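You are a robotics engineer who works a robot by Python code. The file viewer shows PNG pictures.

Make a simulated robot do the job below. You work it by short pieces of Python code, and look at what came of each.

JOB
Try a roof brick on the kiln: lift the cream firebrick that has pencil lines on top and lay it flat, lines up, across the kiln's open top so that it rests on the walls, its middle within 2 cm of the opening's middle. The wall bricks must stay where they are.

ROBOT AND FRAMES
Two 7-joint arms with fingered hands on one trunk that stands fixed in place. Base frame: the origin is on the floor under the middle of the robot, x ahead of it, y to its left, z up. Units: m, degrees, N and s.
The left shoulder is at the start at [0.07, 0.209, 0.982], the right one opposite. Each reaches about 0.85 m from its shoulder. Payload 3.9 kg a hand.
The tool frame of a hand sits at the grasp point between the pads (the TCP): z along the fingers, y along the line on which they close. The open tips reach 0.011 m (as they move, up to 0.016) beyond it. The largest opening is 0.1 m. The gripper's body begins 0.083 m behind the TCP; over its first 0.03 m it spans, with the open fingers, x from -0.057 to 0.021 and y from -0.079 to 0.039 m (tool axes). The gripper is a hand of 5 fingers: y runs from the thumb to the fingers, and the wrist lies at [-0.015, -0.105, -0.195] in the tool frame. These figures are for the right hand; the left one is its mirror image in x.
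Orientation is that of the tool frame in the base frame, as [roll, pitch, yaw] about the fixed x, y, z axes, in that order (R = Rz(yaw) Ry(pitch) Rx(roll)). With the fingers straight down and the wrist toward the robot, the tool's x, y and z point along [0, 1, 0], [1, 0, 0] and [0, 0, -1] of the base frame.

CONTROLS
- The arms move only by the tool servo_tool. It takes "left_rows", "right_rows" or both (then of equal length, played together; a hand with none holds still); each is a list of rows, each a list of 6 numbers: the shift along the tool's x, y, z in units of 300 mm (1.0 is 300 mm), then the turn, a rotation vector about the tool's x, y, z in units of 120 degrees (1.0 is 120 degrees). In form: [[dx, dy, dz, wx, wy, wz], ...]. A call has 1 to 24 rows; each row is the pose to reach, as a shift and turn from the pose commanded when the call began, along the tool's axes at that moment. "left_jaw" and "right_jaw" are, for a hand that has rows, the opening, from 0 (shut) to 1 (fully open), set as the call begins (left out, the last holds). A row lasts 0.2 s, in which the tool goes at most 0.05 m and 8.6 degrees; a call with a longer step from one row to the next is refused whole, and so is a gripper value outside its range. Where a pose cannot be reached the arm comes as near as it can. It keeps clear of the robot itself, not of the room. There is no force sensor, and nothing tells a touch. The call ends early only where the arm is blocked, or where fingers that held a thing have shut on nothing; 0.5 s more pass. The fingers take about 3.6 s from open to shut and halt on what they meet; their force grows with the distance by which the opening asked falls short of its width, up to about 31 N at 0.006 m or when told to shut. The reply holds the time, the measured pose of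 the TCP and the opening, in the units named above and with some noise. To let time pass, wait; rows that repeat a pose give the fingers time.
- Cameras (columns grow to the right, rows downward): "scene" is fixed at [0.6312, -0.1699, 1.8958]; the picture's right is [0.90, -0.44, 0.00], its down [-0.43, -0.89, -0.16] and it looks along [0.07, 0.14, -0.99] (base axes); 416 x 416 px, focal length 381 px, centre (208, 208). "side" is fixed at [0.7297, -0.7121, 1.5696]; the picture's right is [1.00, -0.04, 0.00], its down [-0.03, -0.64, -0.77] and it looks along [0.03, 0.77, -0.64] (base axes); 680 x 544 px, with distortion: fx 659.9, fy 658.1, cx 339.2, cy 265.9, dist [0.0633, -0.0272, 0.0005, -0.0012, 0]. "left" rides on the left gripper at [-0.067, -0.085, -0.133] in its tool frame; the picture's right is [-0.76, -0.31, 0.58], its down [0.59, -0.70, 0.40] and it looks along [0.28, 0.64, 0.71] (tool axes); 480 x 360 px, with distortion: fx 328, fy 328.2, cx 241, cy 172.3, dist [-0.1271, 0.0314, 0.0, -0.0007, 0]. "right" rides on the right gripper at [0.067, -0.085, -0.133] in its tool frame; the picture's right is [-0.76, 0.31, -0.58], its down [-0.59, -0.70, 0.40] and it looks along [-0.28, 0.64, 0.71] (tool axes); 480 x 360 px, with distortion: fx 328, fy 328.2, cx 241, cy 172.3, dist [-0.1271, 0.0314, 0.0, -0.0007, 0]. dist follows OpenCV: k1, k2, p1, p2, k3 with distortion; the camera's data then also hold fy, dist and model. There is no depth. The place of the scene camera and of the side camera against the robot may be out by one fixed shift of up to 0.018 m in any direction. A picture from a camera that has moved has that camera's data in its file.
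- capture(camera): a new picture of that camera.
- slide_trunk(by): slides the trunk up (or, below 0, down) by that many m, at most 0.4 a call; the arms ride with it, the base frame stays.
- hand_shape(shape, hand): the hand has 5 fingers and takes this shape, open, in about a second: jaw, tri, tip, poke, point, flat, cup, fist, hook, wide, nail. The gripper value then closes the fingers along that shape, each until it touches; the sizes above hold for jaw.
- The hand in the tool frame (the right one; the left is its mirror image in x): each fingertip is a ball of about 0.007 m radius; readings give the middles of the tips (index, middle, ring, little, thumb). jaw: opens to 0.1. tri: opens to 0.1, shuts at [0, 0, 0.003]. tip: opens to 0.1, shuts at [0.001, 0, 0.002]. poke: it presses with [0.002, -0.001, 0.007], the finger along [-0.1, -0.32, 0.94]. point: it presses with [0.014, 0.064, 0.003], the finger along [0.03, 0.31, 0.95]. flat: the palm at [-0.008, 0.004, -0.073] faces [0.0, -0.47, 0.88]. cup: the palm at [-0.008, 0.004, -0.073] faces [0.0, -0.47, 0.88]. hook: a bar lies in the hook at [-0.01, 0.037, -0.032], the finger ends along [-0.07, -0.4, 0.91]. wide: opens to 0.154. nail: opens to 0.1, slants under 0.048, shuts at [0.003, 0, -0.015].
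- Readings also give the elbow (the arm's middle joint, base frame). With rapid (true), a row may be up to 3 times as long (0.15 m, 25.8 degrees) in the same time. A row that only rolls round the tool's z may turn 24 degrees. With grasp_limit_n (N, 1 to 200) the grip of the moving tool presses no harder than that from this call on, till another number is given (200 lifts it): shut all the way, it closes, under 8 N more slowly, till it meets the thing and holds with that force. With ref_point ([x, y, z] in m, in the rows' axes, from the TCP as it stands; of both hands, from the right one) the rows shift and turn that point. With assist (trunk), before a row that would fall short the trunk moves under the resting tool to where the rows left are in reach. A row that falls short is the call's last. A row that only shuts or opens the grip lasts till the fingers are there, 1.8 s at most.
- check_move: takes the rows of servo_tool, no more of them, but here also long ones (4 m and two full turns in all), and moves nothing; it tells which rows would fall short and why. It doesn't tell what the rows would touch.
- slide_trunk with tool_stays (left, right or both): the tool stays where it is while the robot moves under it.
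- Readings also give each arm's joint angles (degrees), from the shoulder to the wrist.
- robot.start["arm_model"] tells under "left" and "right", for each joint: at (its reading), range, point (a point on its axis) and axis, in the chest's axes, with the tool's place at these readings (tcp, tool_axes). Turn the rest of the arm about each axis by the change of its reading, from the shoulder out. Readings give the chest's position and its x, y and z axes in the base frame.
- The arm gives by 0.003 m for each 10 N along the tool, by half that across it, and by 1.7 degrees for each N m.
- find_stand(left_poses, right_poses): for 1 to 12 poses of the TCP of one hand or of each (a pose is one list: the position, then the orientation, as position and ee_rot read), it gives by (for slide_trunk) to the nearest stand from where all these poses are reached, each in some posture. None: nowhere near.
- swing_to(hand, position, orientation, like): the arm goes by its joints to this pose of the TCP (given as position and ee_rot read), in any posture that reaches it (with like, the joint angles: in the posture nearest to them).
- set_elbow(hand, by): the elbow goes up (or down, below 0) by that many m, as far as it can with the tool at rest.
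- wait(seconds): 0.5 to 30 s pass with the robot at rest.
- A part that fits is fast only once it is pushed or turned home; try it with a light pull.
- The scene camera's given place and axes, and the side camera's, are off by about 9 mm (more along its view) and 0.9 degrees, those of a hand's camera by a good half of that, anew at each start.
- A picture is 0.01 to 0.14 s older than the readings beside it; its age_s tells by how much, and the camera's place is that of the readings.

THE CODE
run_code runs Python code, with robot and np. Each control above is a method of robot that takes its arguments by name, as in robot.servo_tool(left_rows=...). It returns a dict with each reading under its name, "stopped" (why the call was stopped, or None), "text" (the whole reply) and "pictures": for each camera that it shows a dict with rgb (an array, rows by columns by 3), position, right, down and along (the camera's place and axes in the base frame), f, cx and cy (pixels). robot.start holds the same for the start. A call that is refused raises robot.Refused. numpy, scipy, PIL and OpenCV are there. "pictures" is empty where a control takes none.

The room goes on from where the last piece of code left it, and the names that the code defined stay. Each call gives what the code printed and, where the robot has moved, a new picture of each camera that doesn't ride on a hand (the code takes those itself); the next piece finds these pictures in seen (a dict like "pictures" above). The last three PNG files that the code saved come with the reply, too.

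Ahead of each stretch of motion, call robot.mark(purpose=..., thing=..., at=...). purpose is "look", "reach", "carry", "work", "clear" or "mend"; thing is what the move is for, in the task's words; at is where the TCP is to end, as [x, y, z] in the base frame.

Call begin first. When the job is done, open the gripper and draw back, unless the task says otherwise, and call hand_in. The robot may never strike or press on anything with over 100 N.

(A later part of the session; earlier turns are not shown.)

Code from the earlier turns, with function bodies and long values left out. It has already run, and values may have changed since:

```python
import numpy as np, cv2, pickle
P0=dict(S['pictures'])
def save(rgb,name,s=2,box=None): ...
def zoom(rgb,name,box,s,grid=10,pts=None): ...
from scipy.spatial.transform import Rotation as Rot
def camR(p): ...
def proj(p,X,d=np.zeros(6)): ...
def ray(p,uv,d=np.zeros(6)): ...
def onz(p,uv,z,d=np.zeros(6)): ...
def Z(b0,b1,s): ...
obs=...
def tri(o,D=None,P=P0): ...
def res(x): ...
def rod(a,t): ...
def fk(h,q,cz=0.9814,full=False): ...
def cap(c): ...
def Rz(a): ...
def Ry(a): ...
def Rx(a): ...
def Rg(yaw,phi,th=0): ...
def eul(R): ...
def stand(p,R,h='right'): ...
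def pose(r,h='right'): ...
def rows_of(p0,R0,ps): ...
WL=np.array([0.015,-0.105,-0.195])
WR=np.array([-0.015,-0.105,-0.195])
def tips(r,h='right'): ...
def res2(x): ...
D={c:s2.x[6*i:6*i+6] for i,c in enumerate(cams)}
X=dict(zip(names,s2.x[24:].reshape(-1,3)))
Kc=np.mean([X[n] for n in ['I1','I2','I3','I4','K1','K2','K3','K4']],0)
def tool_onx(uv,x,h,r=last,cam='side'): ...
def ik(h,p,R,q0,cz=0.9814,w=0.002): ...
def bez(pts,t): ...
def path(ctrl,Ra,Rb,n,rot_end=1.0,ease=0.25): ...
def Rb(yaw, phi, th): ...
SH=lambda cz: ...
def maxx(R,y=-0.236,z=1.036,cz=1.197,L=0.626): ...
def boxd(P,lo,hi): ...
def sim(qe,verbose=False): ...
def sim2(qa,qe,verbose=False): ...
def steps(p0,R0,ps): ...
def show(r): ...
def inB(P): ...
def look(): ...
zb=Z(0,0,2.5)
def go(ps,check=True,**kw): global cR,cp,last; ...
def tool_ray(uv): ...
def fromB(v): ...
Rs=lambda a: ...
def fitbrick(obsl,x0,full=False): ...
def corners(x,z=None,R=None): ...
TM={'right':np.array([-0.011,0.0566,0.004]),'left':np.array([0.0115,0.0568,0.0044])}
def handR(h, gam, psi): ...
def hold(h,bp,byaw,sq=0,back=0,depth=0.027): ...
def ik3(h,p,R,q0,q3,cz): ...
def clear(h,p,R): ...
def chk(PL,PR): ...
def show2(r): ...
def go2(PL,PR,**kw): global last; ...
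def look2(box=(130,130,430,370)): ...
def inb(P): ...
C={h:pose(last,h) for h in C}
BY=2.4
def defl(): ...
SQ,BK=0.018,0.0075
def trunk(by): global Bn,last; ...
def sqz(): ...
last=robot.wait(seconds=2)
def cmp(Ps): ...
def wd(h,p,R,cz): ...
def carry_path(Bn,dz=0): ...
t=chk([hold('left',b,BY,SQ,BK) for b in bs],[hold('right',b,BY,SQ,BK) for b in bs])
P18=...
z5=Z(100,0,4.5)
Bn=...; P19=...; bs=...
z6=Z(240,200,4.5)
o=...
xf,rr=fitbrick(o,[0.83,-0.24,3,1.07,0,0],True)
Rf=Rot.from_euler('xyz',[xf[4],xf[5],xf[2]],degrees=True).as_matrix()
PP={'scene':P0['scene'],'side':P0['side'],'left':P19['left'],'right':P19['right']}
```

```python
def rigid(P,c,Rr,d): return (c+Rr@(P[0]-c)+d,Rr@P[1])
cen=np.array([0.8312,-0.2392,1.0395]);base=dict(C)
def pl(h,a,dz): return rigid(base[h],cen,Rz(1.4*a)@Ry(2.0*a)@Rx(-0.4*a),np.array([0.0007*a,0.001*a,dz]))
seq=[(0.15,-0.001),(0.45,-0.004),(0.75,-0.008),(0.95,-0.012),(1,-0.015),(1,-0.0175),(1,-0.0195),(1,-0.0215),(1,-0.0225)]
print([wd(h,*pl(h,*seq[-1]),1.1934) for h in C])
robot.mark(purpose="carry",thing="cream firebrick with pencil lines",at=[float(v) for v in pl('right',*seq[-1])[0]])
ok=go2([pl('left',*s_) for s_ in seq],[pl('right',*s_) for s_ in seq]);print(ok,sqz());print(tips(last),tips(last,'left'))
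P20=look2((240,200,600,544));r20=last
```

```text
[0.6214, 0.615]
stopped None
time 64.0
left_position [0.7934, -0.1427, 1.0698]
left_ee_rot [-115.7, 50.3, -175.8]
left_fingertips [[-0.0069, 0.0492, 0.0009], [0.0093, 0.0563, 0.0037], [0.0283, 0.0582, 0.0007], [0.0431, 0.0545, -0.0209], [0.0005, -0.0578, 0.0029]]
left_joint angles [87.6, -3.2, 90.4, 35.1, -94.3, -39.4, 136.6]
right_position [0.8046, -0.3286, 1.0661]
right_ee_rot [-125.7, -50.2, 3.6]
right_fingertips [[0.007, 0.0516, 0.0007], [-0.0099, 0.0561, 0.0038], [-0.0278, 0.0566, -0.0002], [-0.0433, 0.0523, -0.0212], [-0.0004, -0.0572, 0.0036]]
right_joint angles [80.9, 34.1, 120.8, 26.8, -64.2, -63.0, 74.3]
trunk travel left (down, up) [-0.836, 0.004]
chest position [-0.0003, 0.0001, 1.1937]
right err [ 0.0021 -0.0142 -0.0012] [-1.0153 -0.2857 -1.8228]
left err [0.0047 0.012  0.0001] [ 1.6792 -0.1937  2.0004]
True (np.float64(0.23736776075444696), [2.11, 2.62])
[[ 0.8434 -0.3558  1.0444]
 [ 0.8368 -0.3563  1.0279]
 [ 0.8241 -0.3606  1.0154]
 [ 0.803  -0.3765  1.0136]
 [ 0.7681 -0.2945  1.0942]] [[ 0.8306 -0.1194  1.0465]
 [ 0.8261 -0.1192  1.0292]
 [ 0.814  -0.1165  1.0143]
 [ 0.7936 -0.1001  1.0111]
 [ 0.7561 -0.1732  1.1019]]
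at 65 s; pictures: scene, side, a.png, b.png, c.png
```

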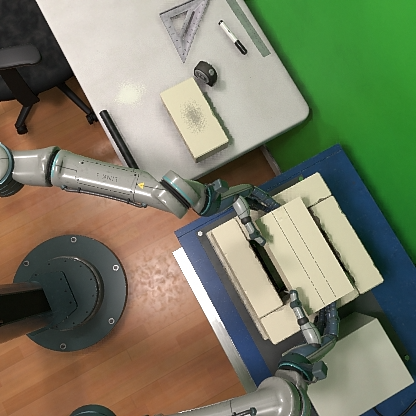

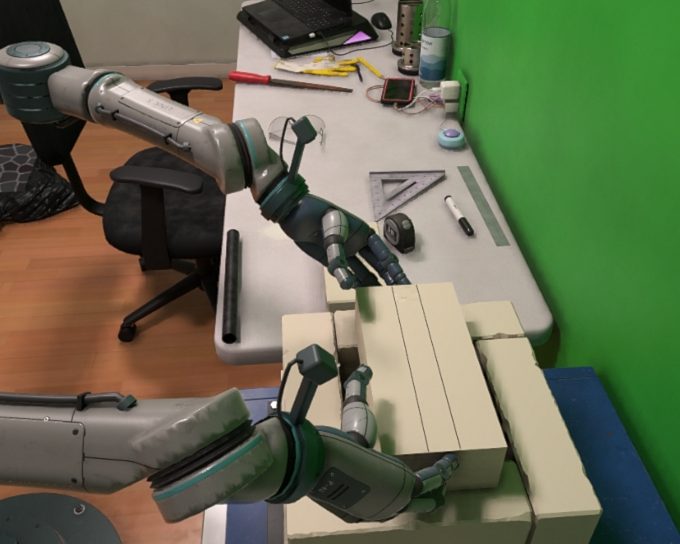

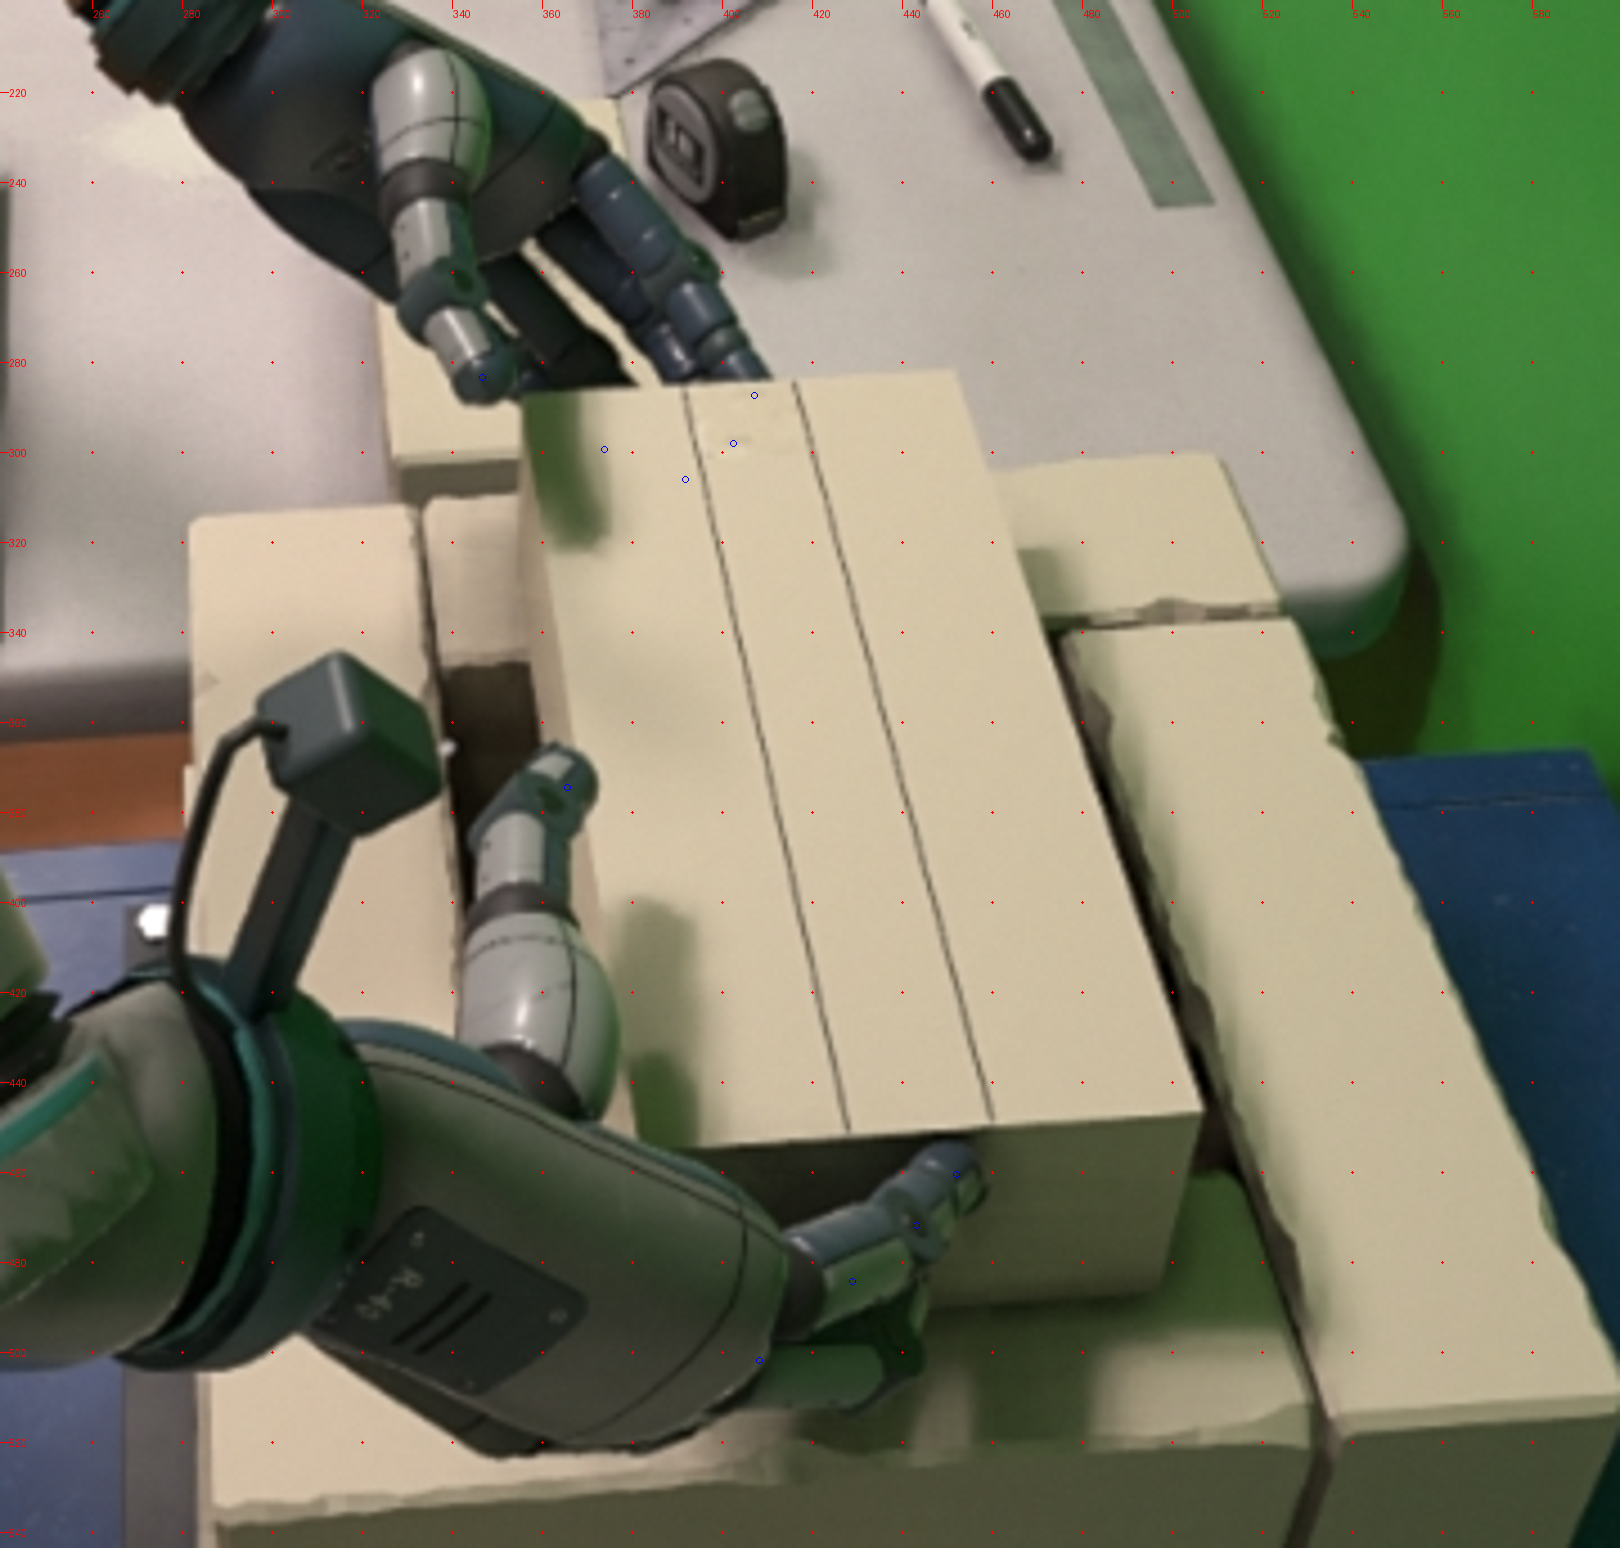

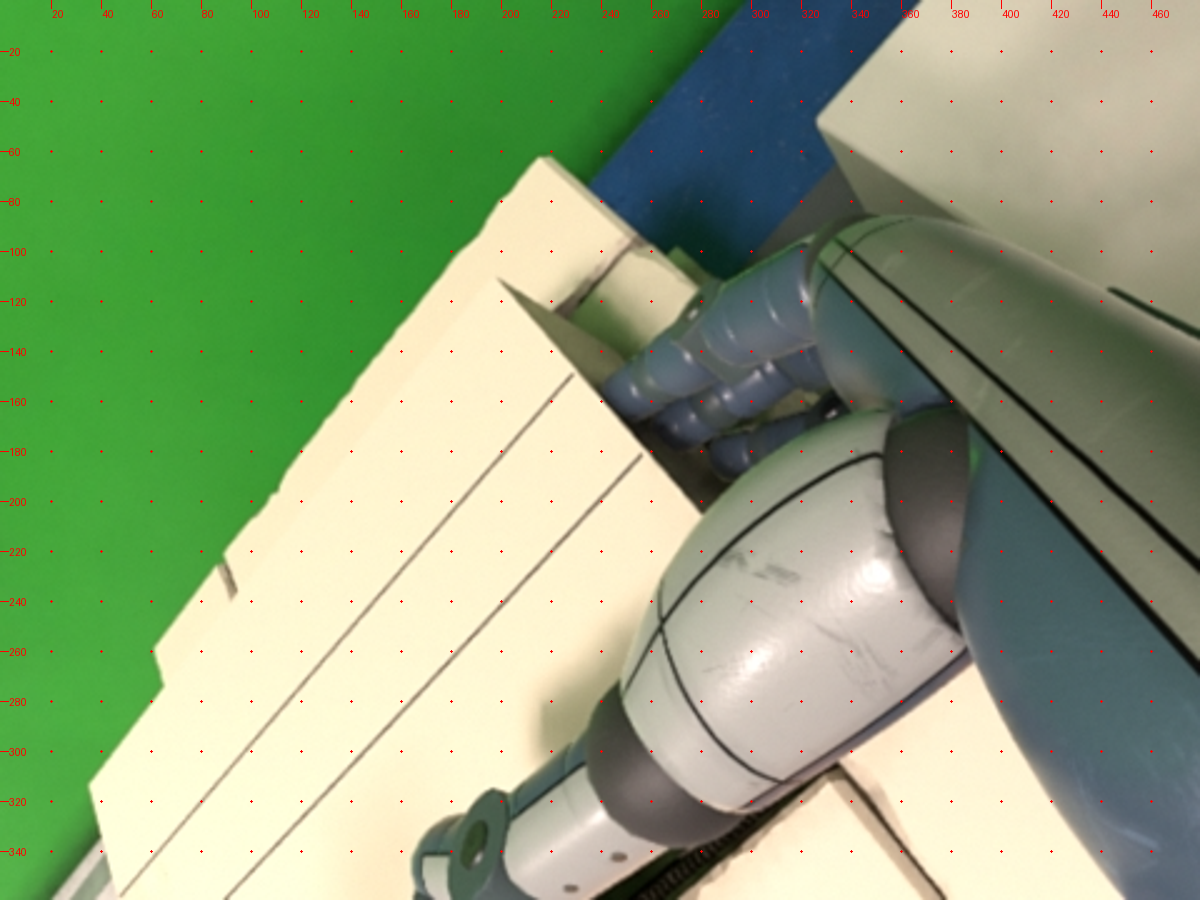

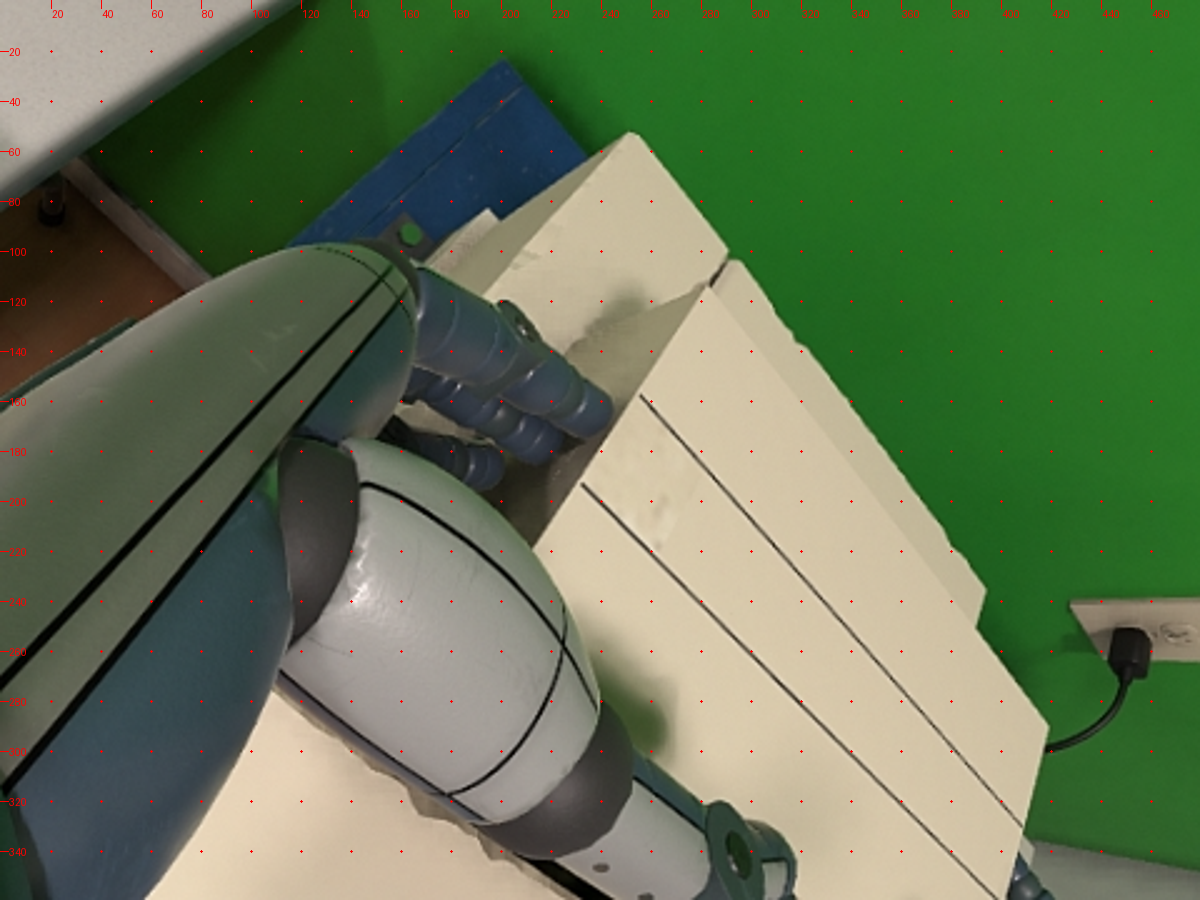

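```python
base=dict(C);eL2=Rz(3)@np.array([0,1.,0]);eW2=Rz(3)@np.array([1.,0,0])
def rel(h,out,fwd,up,ang):
    p,R=base[h];sg=1 if h=='left' else -1
    tip=p+R@TM[h]+sg*eL2*out+eW2*fwd+np.array([0,0,up]);R2=R@Rx(-ang)
    return tip-R2@TM[h],R2
seq=[(0.003,0.0005,0,0.5),(0.007,0.0013,0,1.2),(0.011,0.002,0,2),(0.015,0.0027,0,2.8),(0.020,0.003,0,3.8),(0.026,0.003,0,5),(0.034,0.002,0.001,6.5),(0.044,-0.002,0.005,8),(0.054,-0.012,0.014,9)]
for s_ in seq: print([wd(h,*rel(h,*s_),1.1934) for h in C])
seq2=[(0.062,-0.032,0.03,9),(0.068,-0.06,0.05,9),(0.073,-0.093,0.068,9),(0.077,-0.128,0.083,9),(0.08,-0.16,0.093,9),(0.082,-0.185,0.098,9),(0.083,-0.198,0.1,9)]
robot.mark(purpose="clear",thing="cream firebrick with pencil lines",at=[float(v) for v in rel('right',*seq2[-1])[0]])
ok=go2([rel('left',*s_) for s_ in seq+seq2],[rel('right',*s_) for s_ in seq+seq2],left_jaw=1.0,right_jaw=1.0);print(ok)
P21=look2((240,200,620,544))
```

```text
[0.6217, 0.6143]
[0.6221, 0.6136]
[0.6223, 0.6128]
[0.6224, 0.6121]
[0.6222, 0.6107]
[0.6216, 0.6088]
[0.6202, 0.6055]
[0.617, 0.5987]
[0.6099, 0.5862]
stopped None
time 68.9
left_position [0.5892, -0.0897, 1.1681]
left_ee_rot [-122.5, 50.1, -176.2]
left_fingertips [[-0.0055, 0.0546, -0.0001], [0.0108, 0.0562, 0.0038], [0.0283, 0.0582, 0.0007], [0.0431, 0.0545, -0.0209], [0.0005, -0.0578, 0.0029]]
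left_joint angles [51.5, 3.5, 143.2, 108.1, -123.6, -117.1, 172.4]
right_position [0.6137, -0.4008, 1.1627]
right_ee_rot [-132.8, -50.0, 4.3]
right_fingertips [[0.0067, 0.0553, -0.0005], [-0.0109, 0.058, 0.005], [-0.0278, 0.0566, -0.0002], [-0.0433, 0.0523, -0.0212], [-0.0004, -0.0572, 0.0036]]
right_joint angles [76.6, 85.0, 118.7, 91.9, -62.7, -65.2, 103.4]
trunk travel left (down, up) [-0.836, 0.004]
chest position [0.0001, -0.0, 1.1934]
right err [ 0.0013 -0.0007 -0.0014] [ 0.1877 -0.0022  0.3343]
left err [-0.0007  0.0005  0.0007] [ 0.2585 -0.0983 -0.0889]
True
at 69 s; pictures: scene, side, a.png, b.png, c.png
```

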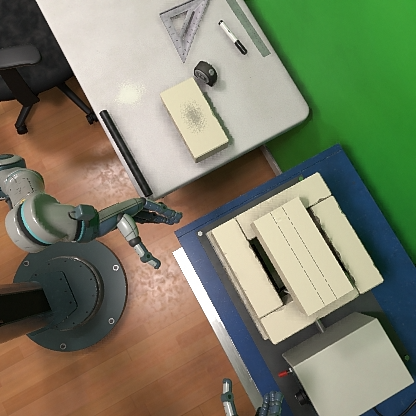

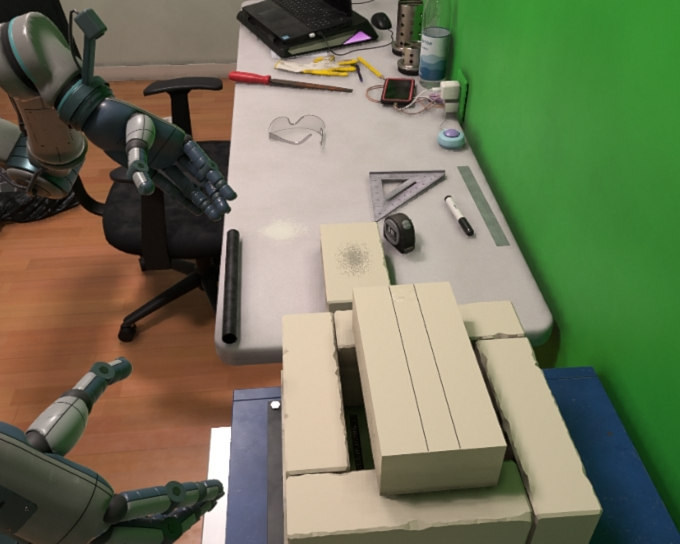

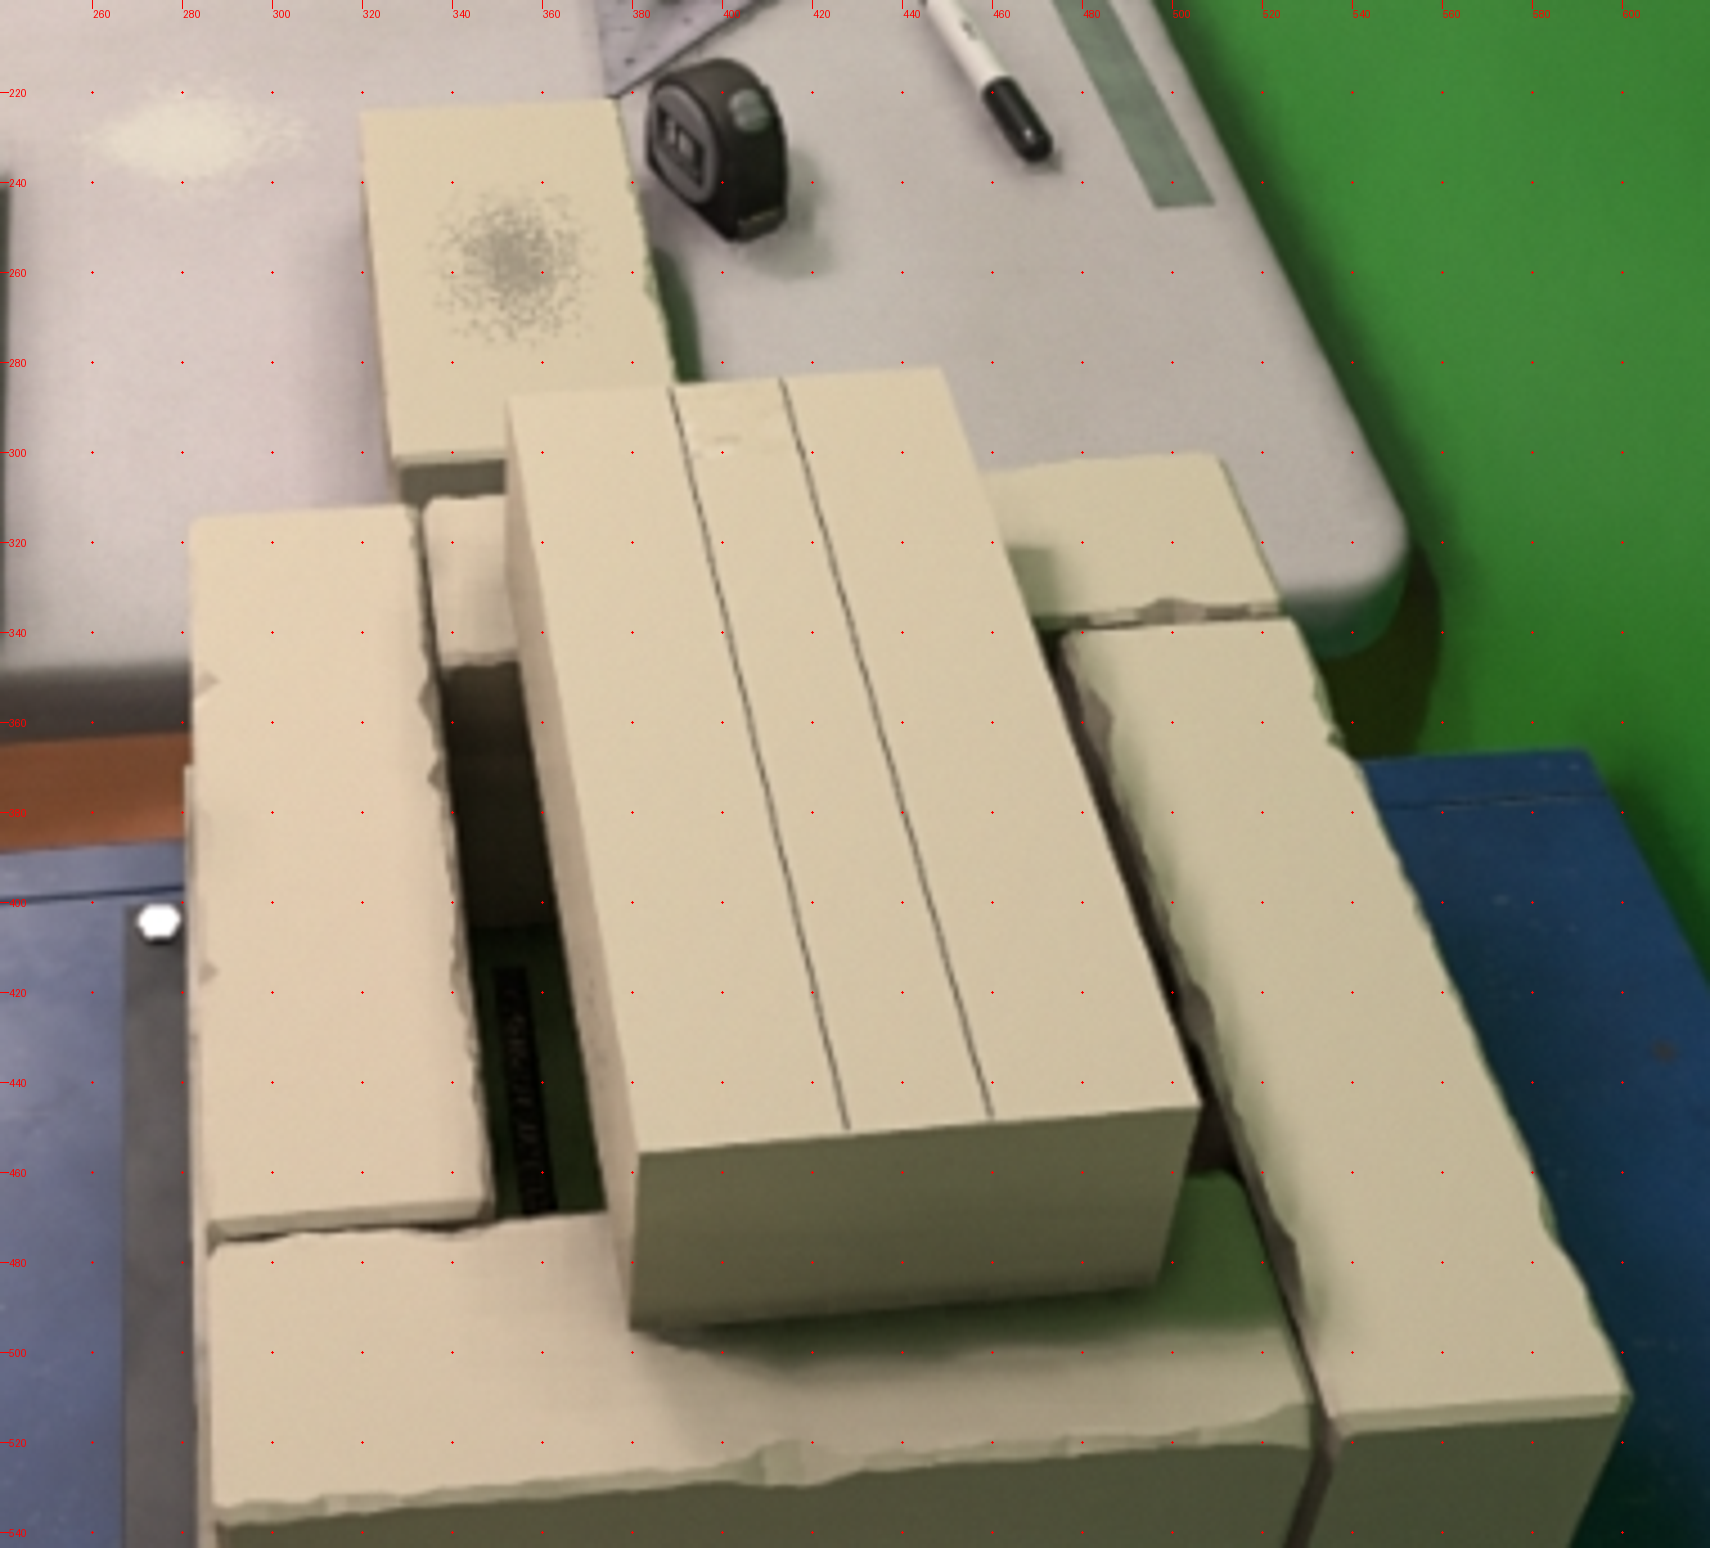

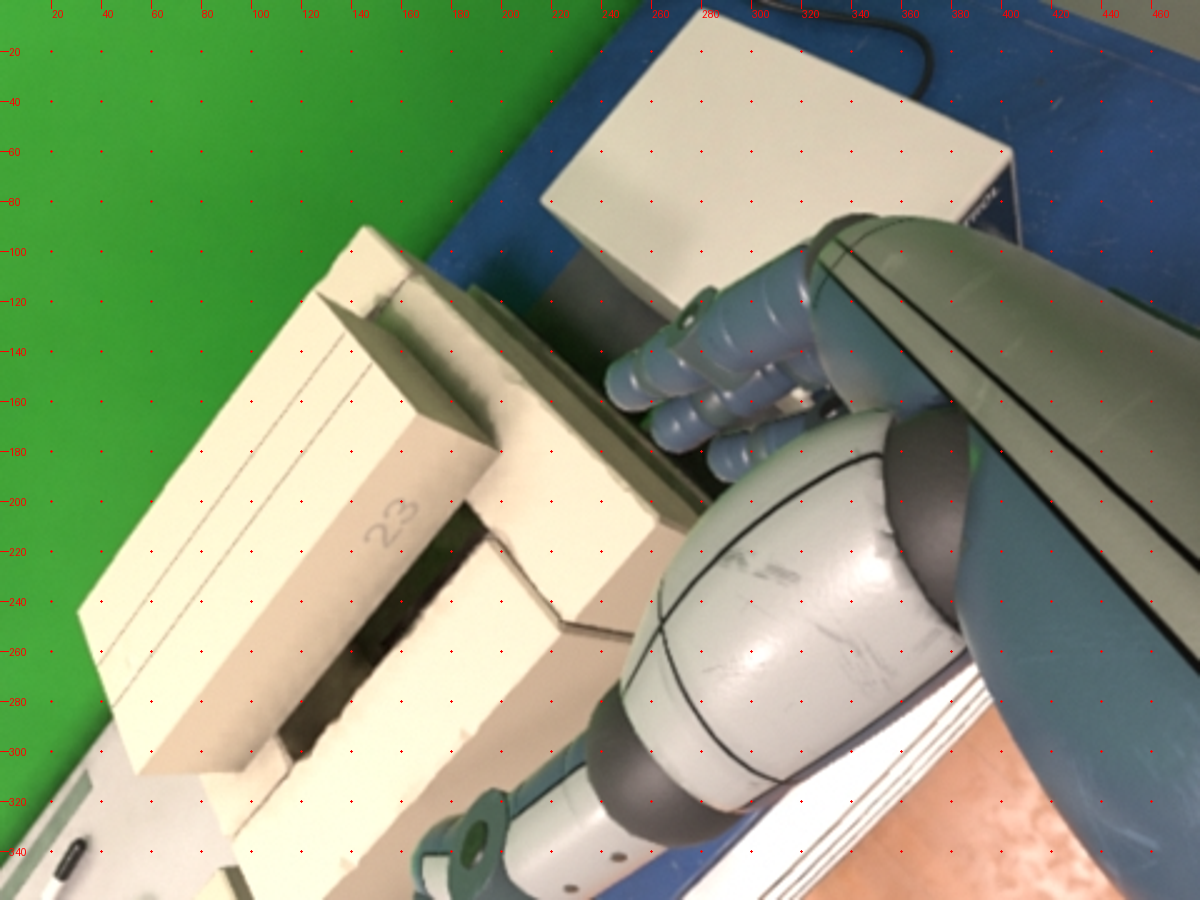

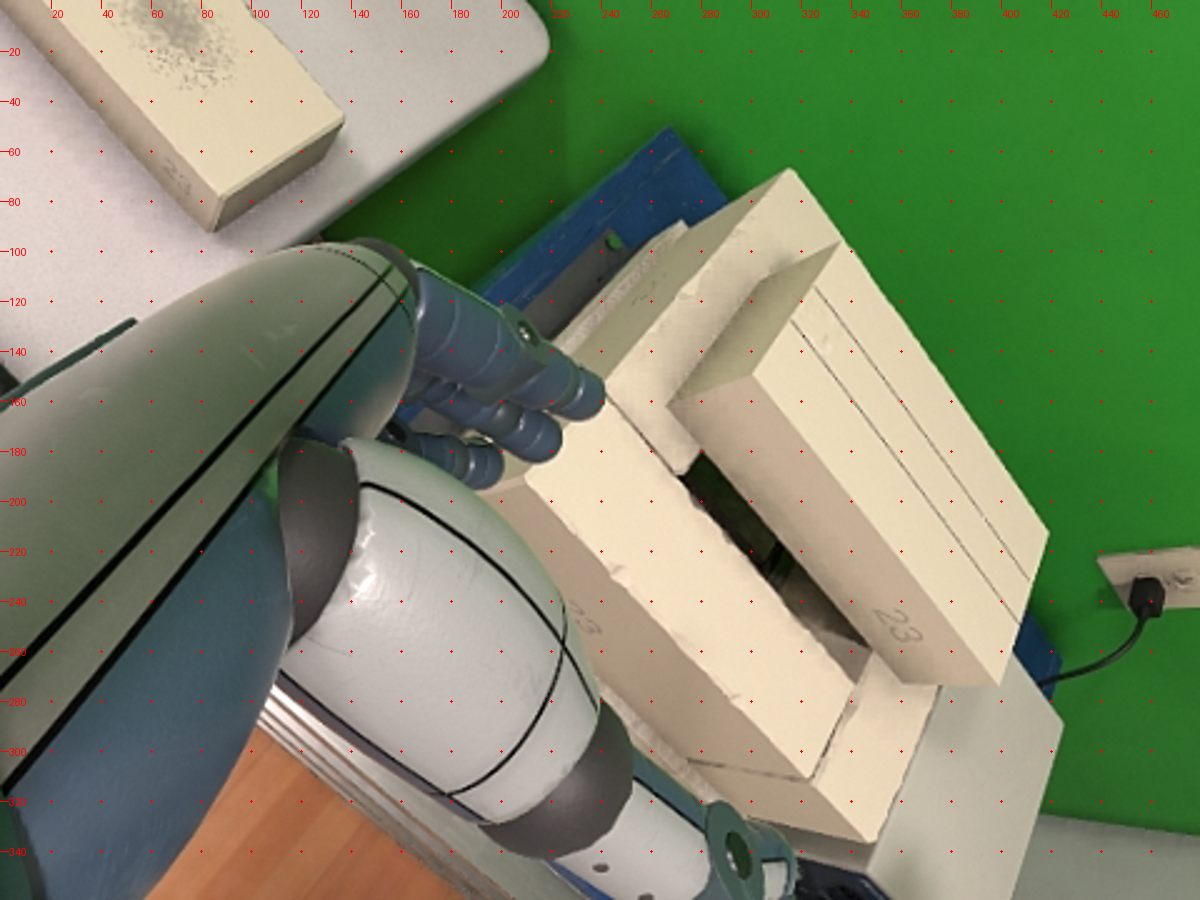

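```python
o=[(P21['side'],'side',n,z6(*uv)) for n,uv in [('A',(640,1153)),('B',(1200,1105)),('C',(941,366)),('D',(507,398)),('Ab',(629,1329)),('Bb',(1155,1284))]]+[(P21['left'],'left',n,zb(*uv)) for n,uv in [('C',(841,240)),('B',(1050,533)),('D',(752,375)),('A',(1000,685)),('Db',(668,405))]]+[(P21['right'],'right',n,zb(*uv)) for n,uv in [('B',(316,291)),('C',(77,611)),('A',(417,412)),('D',(140,772)),('Ab',(498,449))]]
xf,rr=fitbrick(o,[0.83,-0.24,3,1.05,0,0],True);print(xf,rr,'offset',xf[:2]-Kc[:2],np.linalg.norm(xf[:2]-Kc[:2]))
for n,uv in [('A2',(392,458)),('D2',(361,112)),('C2',(613,100))]: print(n,onz(P21['side'],z6(*uv),0.8013,D['side'])-X[n])
Pf={c:cap(c) for c in ['scene','side']}
for c,nm,s_ in [('scene','a.png',2.5),('side','b.png',1.8)]:
    save(np.abs(Pf[c]['rgb'].astype(int)-P0[c]['rgb'].astype(int)).clip(0,80)*3,nm,s_)
```

```text
[ 0.8295 -0.2375  3.7115  1.0559  0.214   0.4611] [ 0.4 -1.   1.6 -0.4  0.5 -0.4 -0.  -1.4 -0.2 -1.1  1.  -1.2  0.5 -0.  -0.8  0.1 -0.2 -0.1 -0.3  1.4 -0.7  0.9  0.1 -1.4  2.  -0.7  1.5 -0.1  0.   0.7  2.2
  1. ] offset [-0.0024  0.0006] 0.0024775824212896085
A2 [0.0031 0.0046 0.0007]
D2 [ 0.0163  0.0067 -0.0004]
C2 [ 0.015  -0.0025  0.0002]
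at 69 s; pictures: a.png, b.png
```

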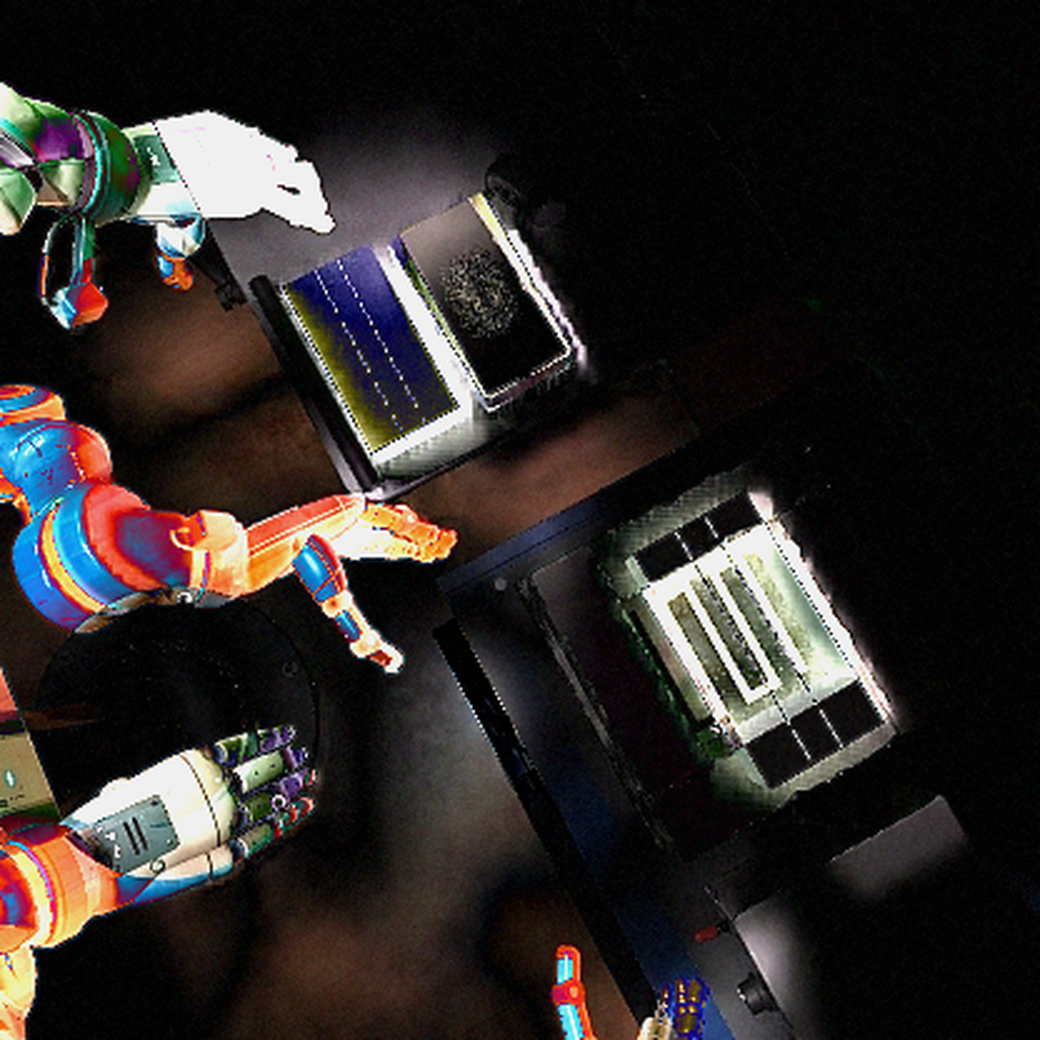

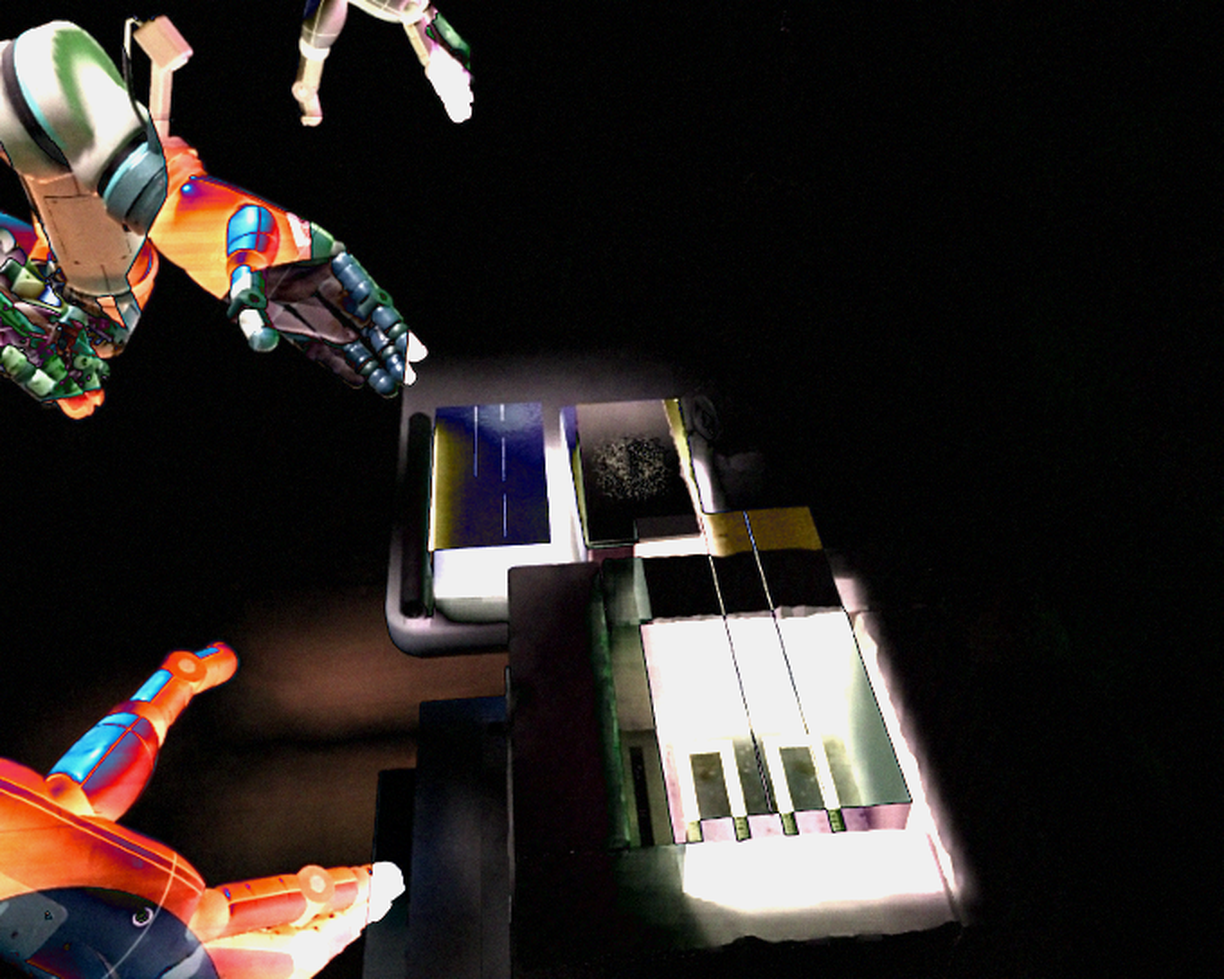

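Request:
hand_in()

```text
Handed in.
```

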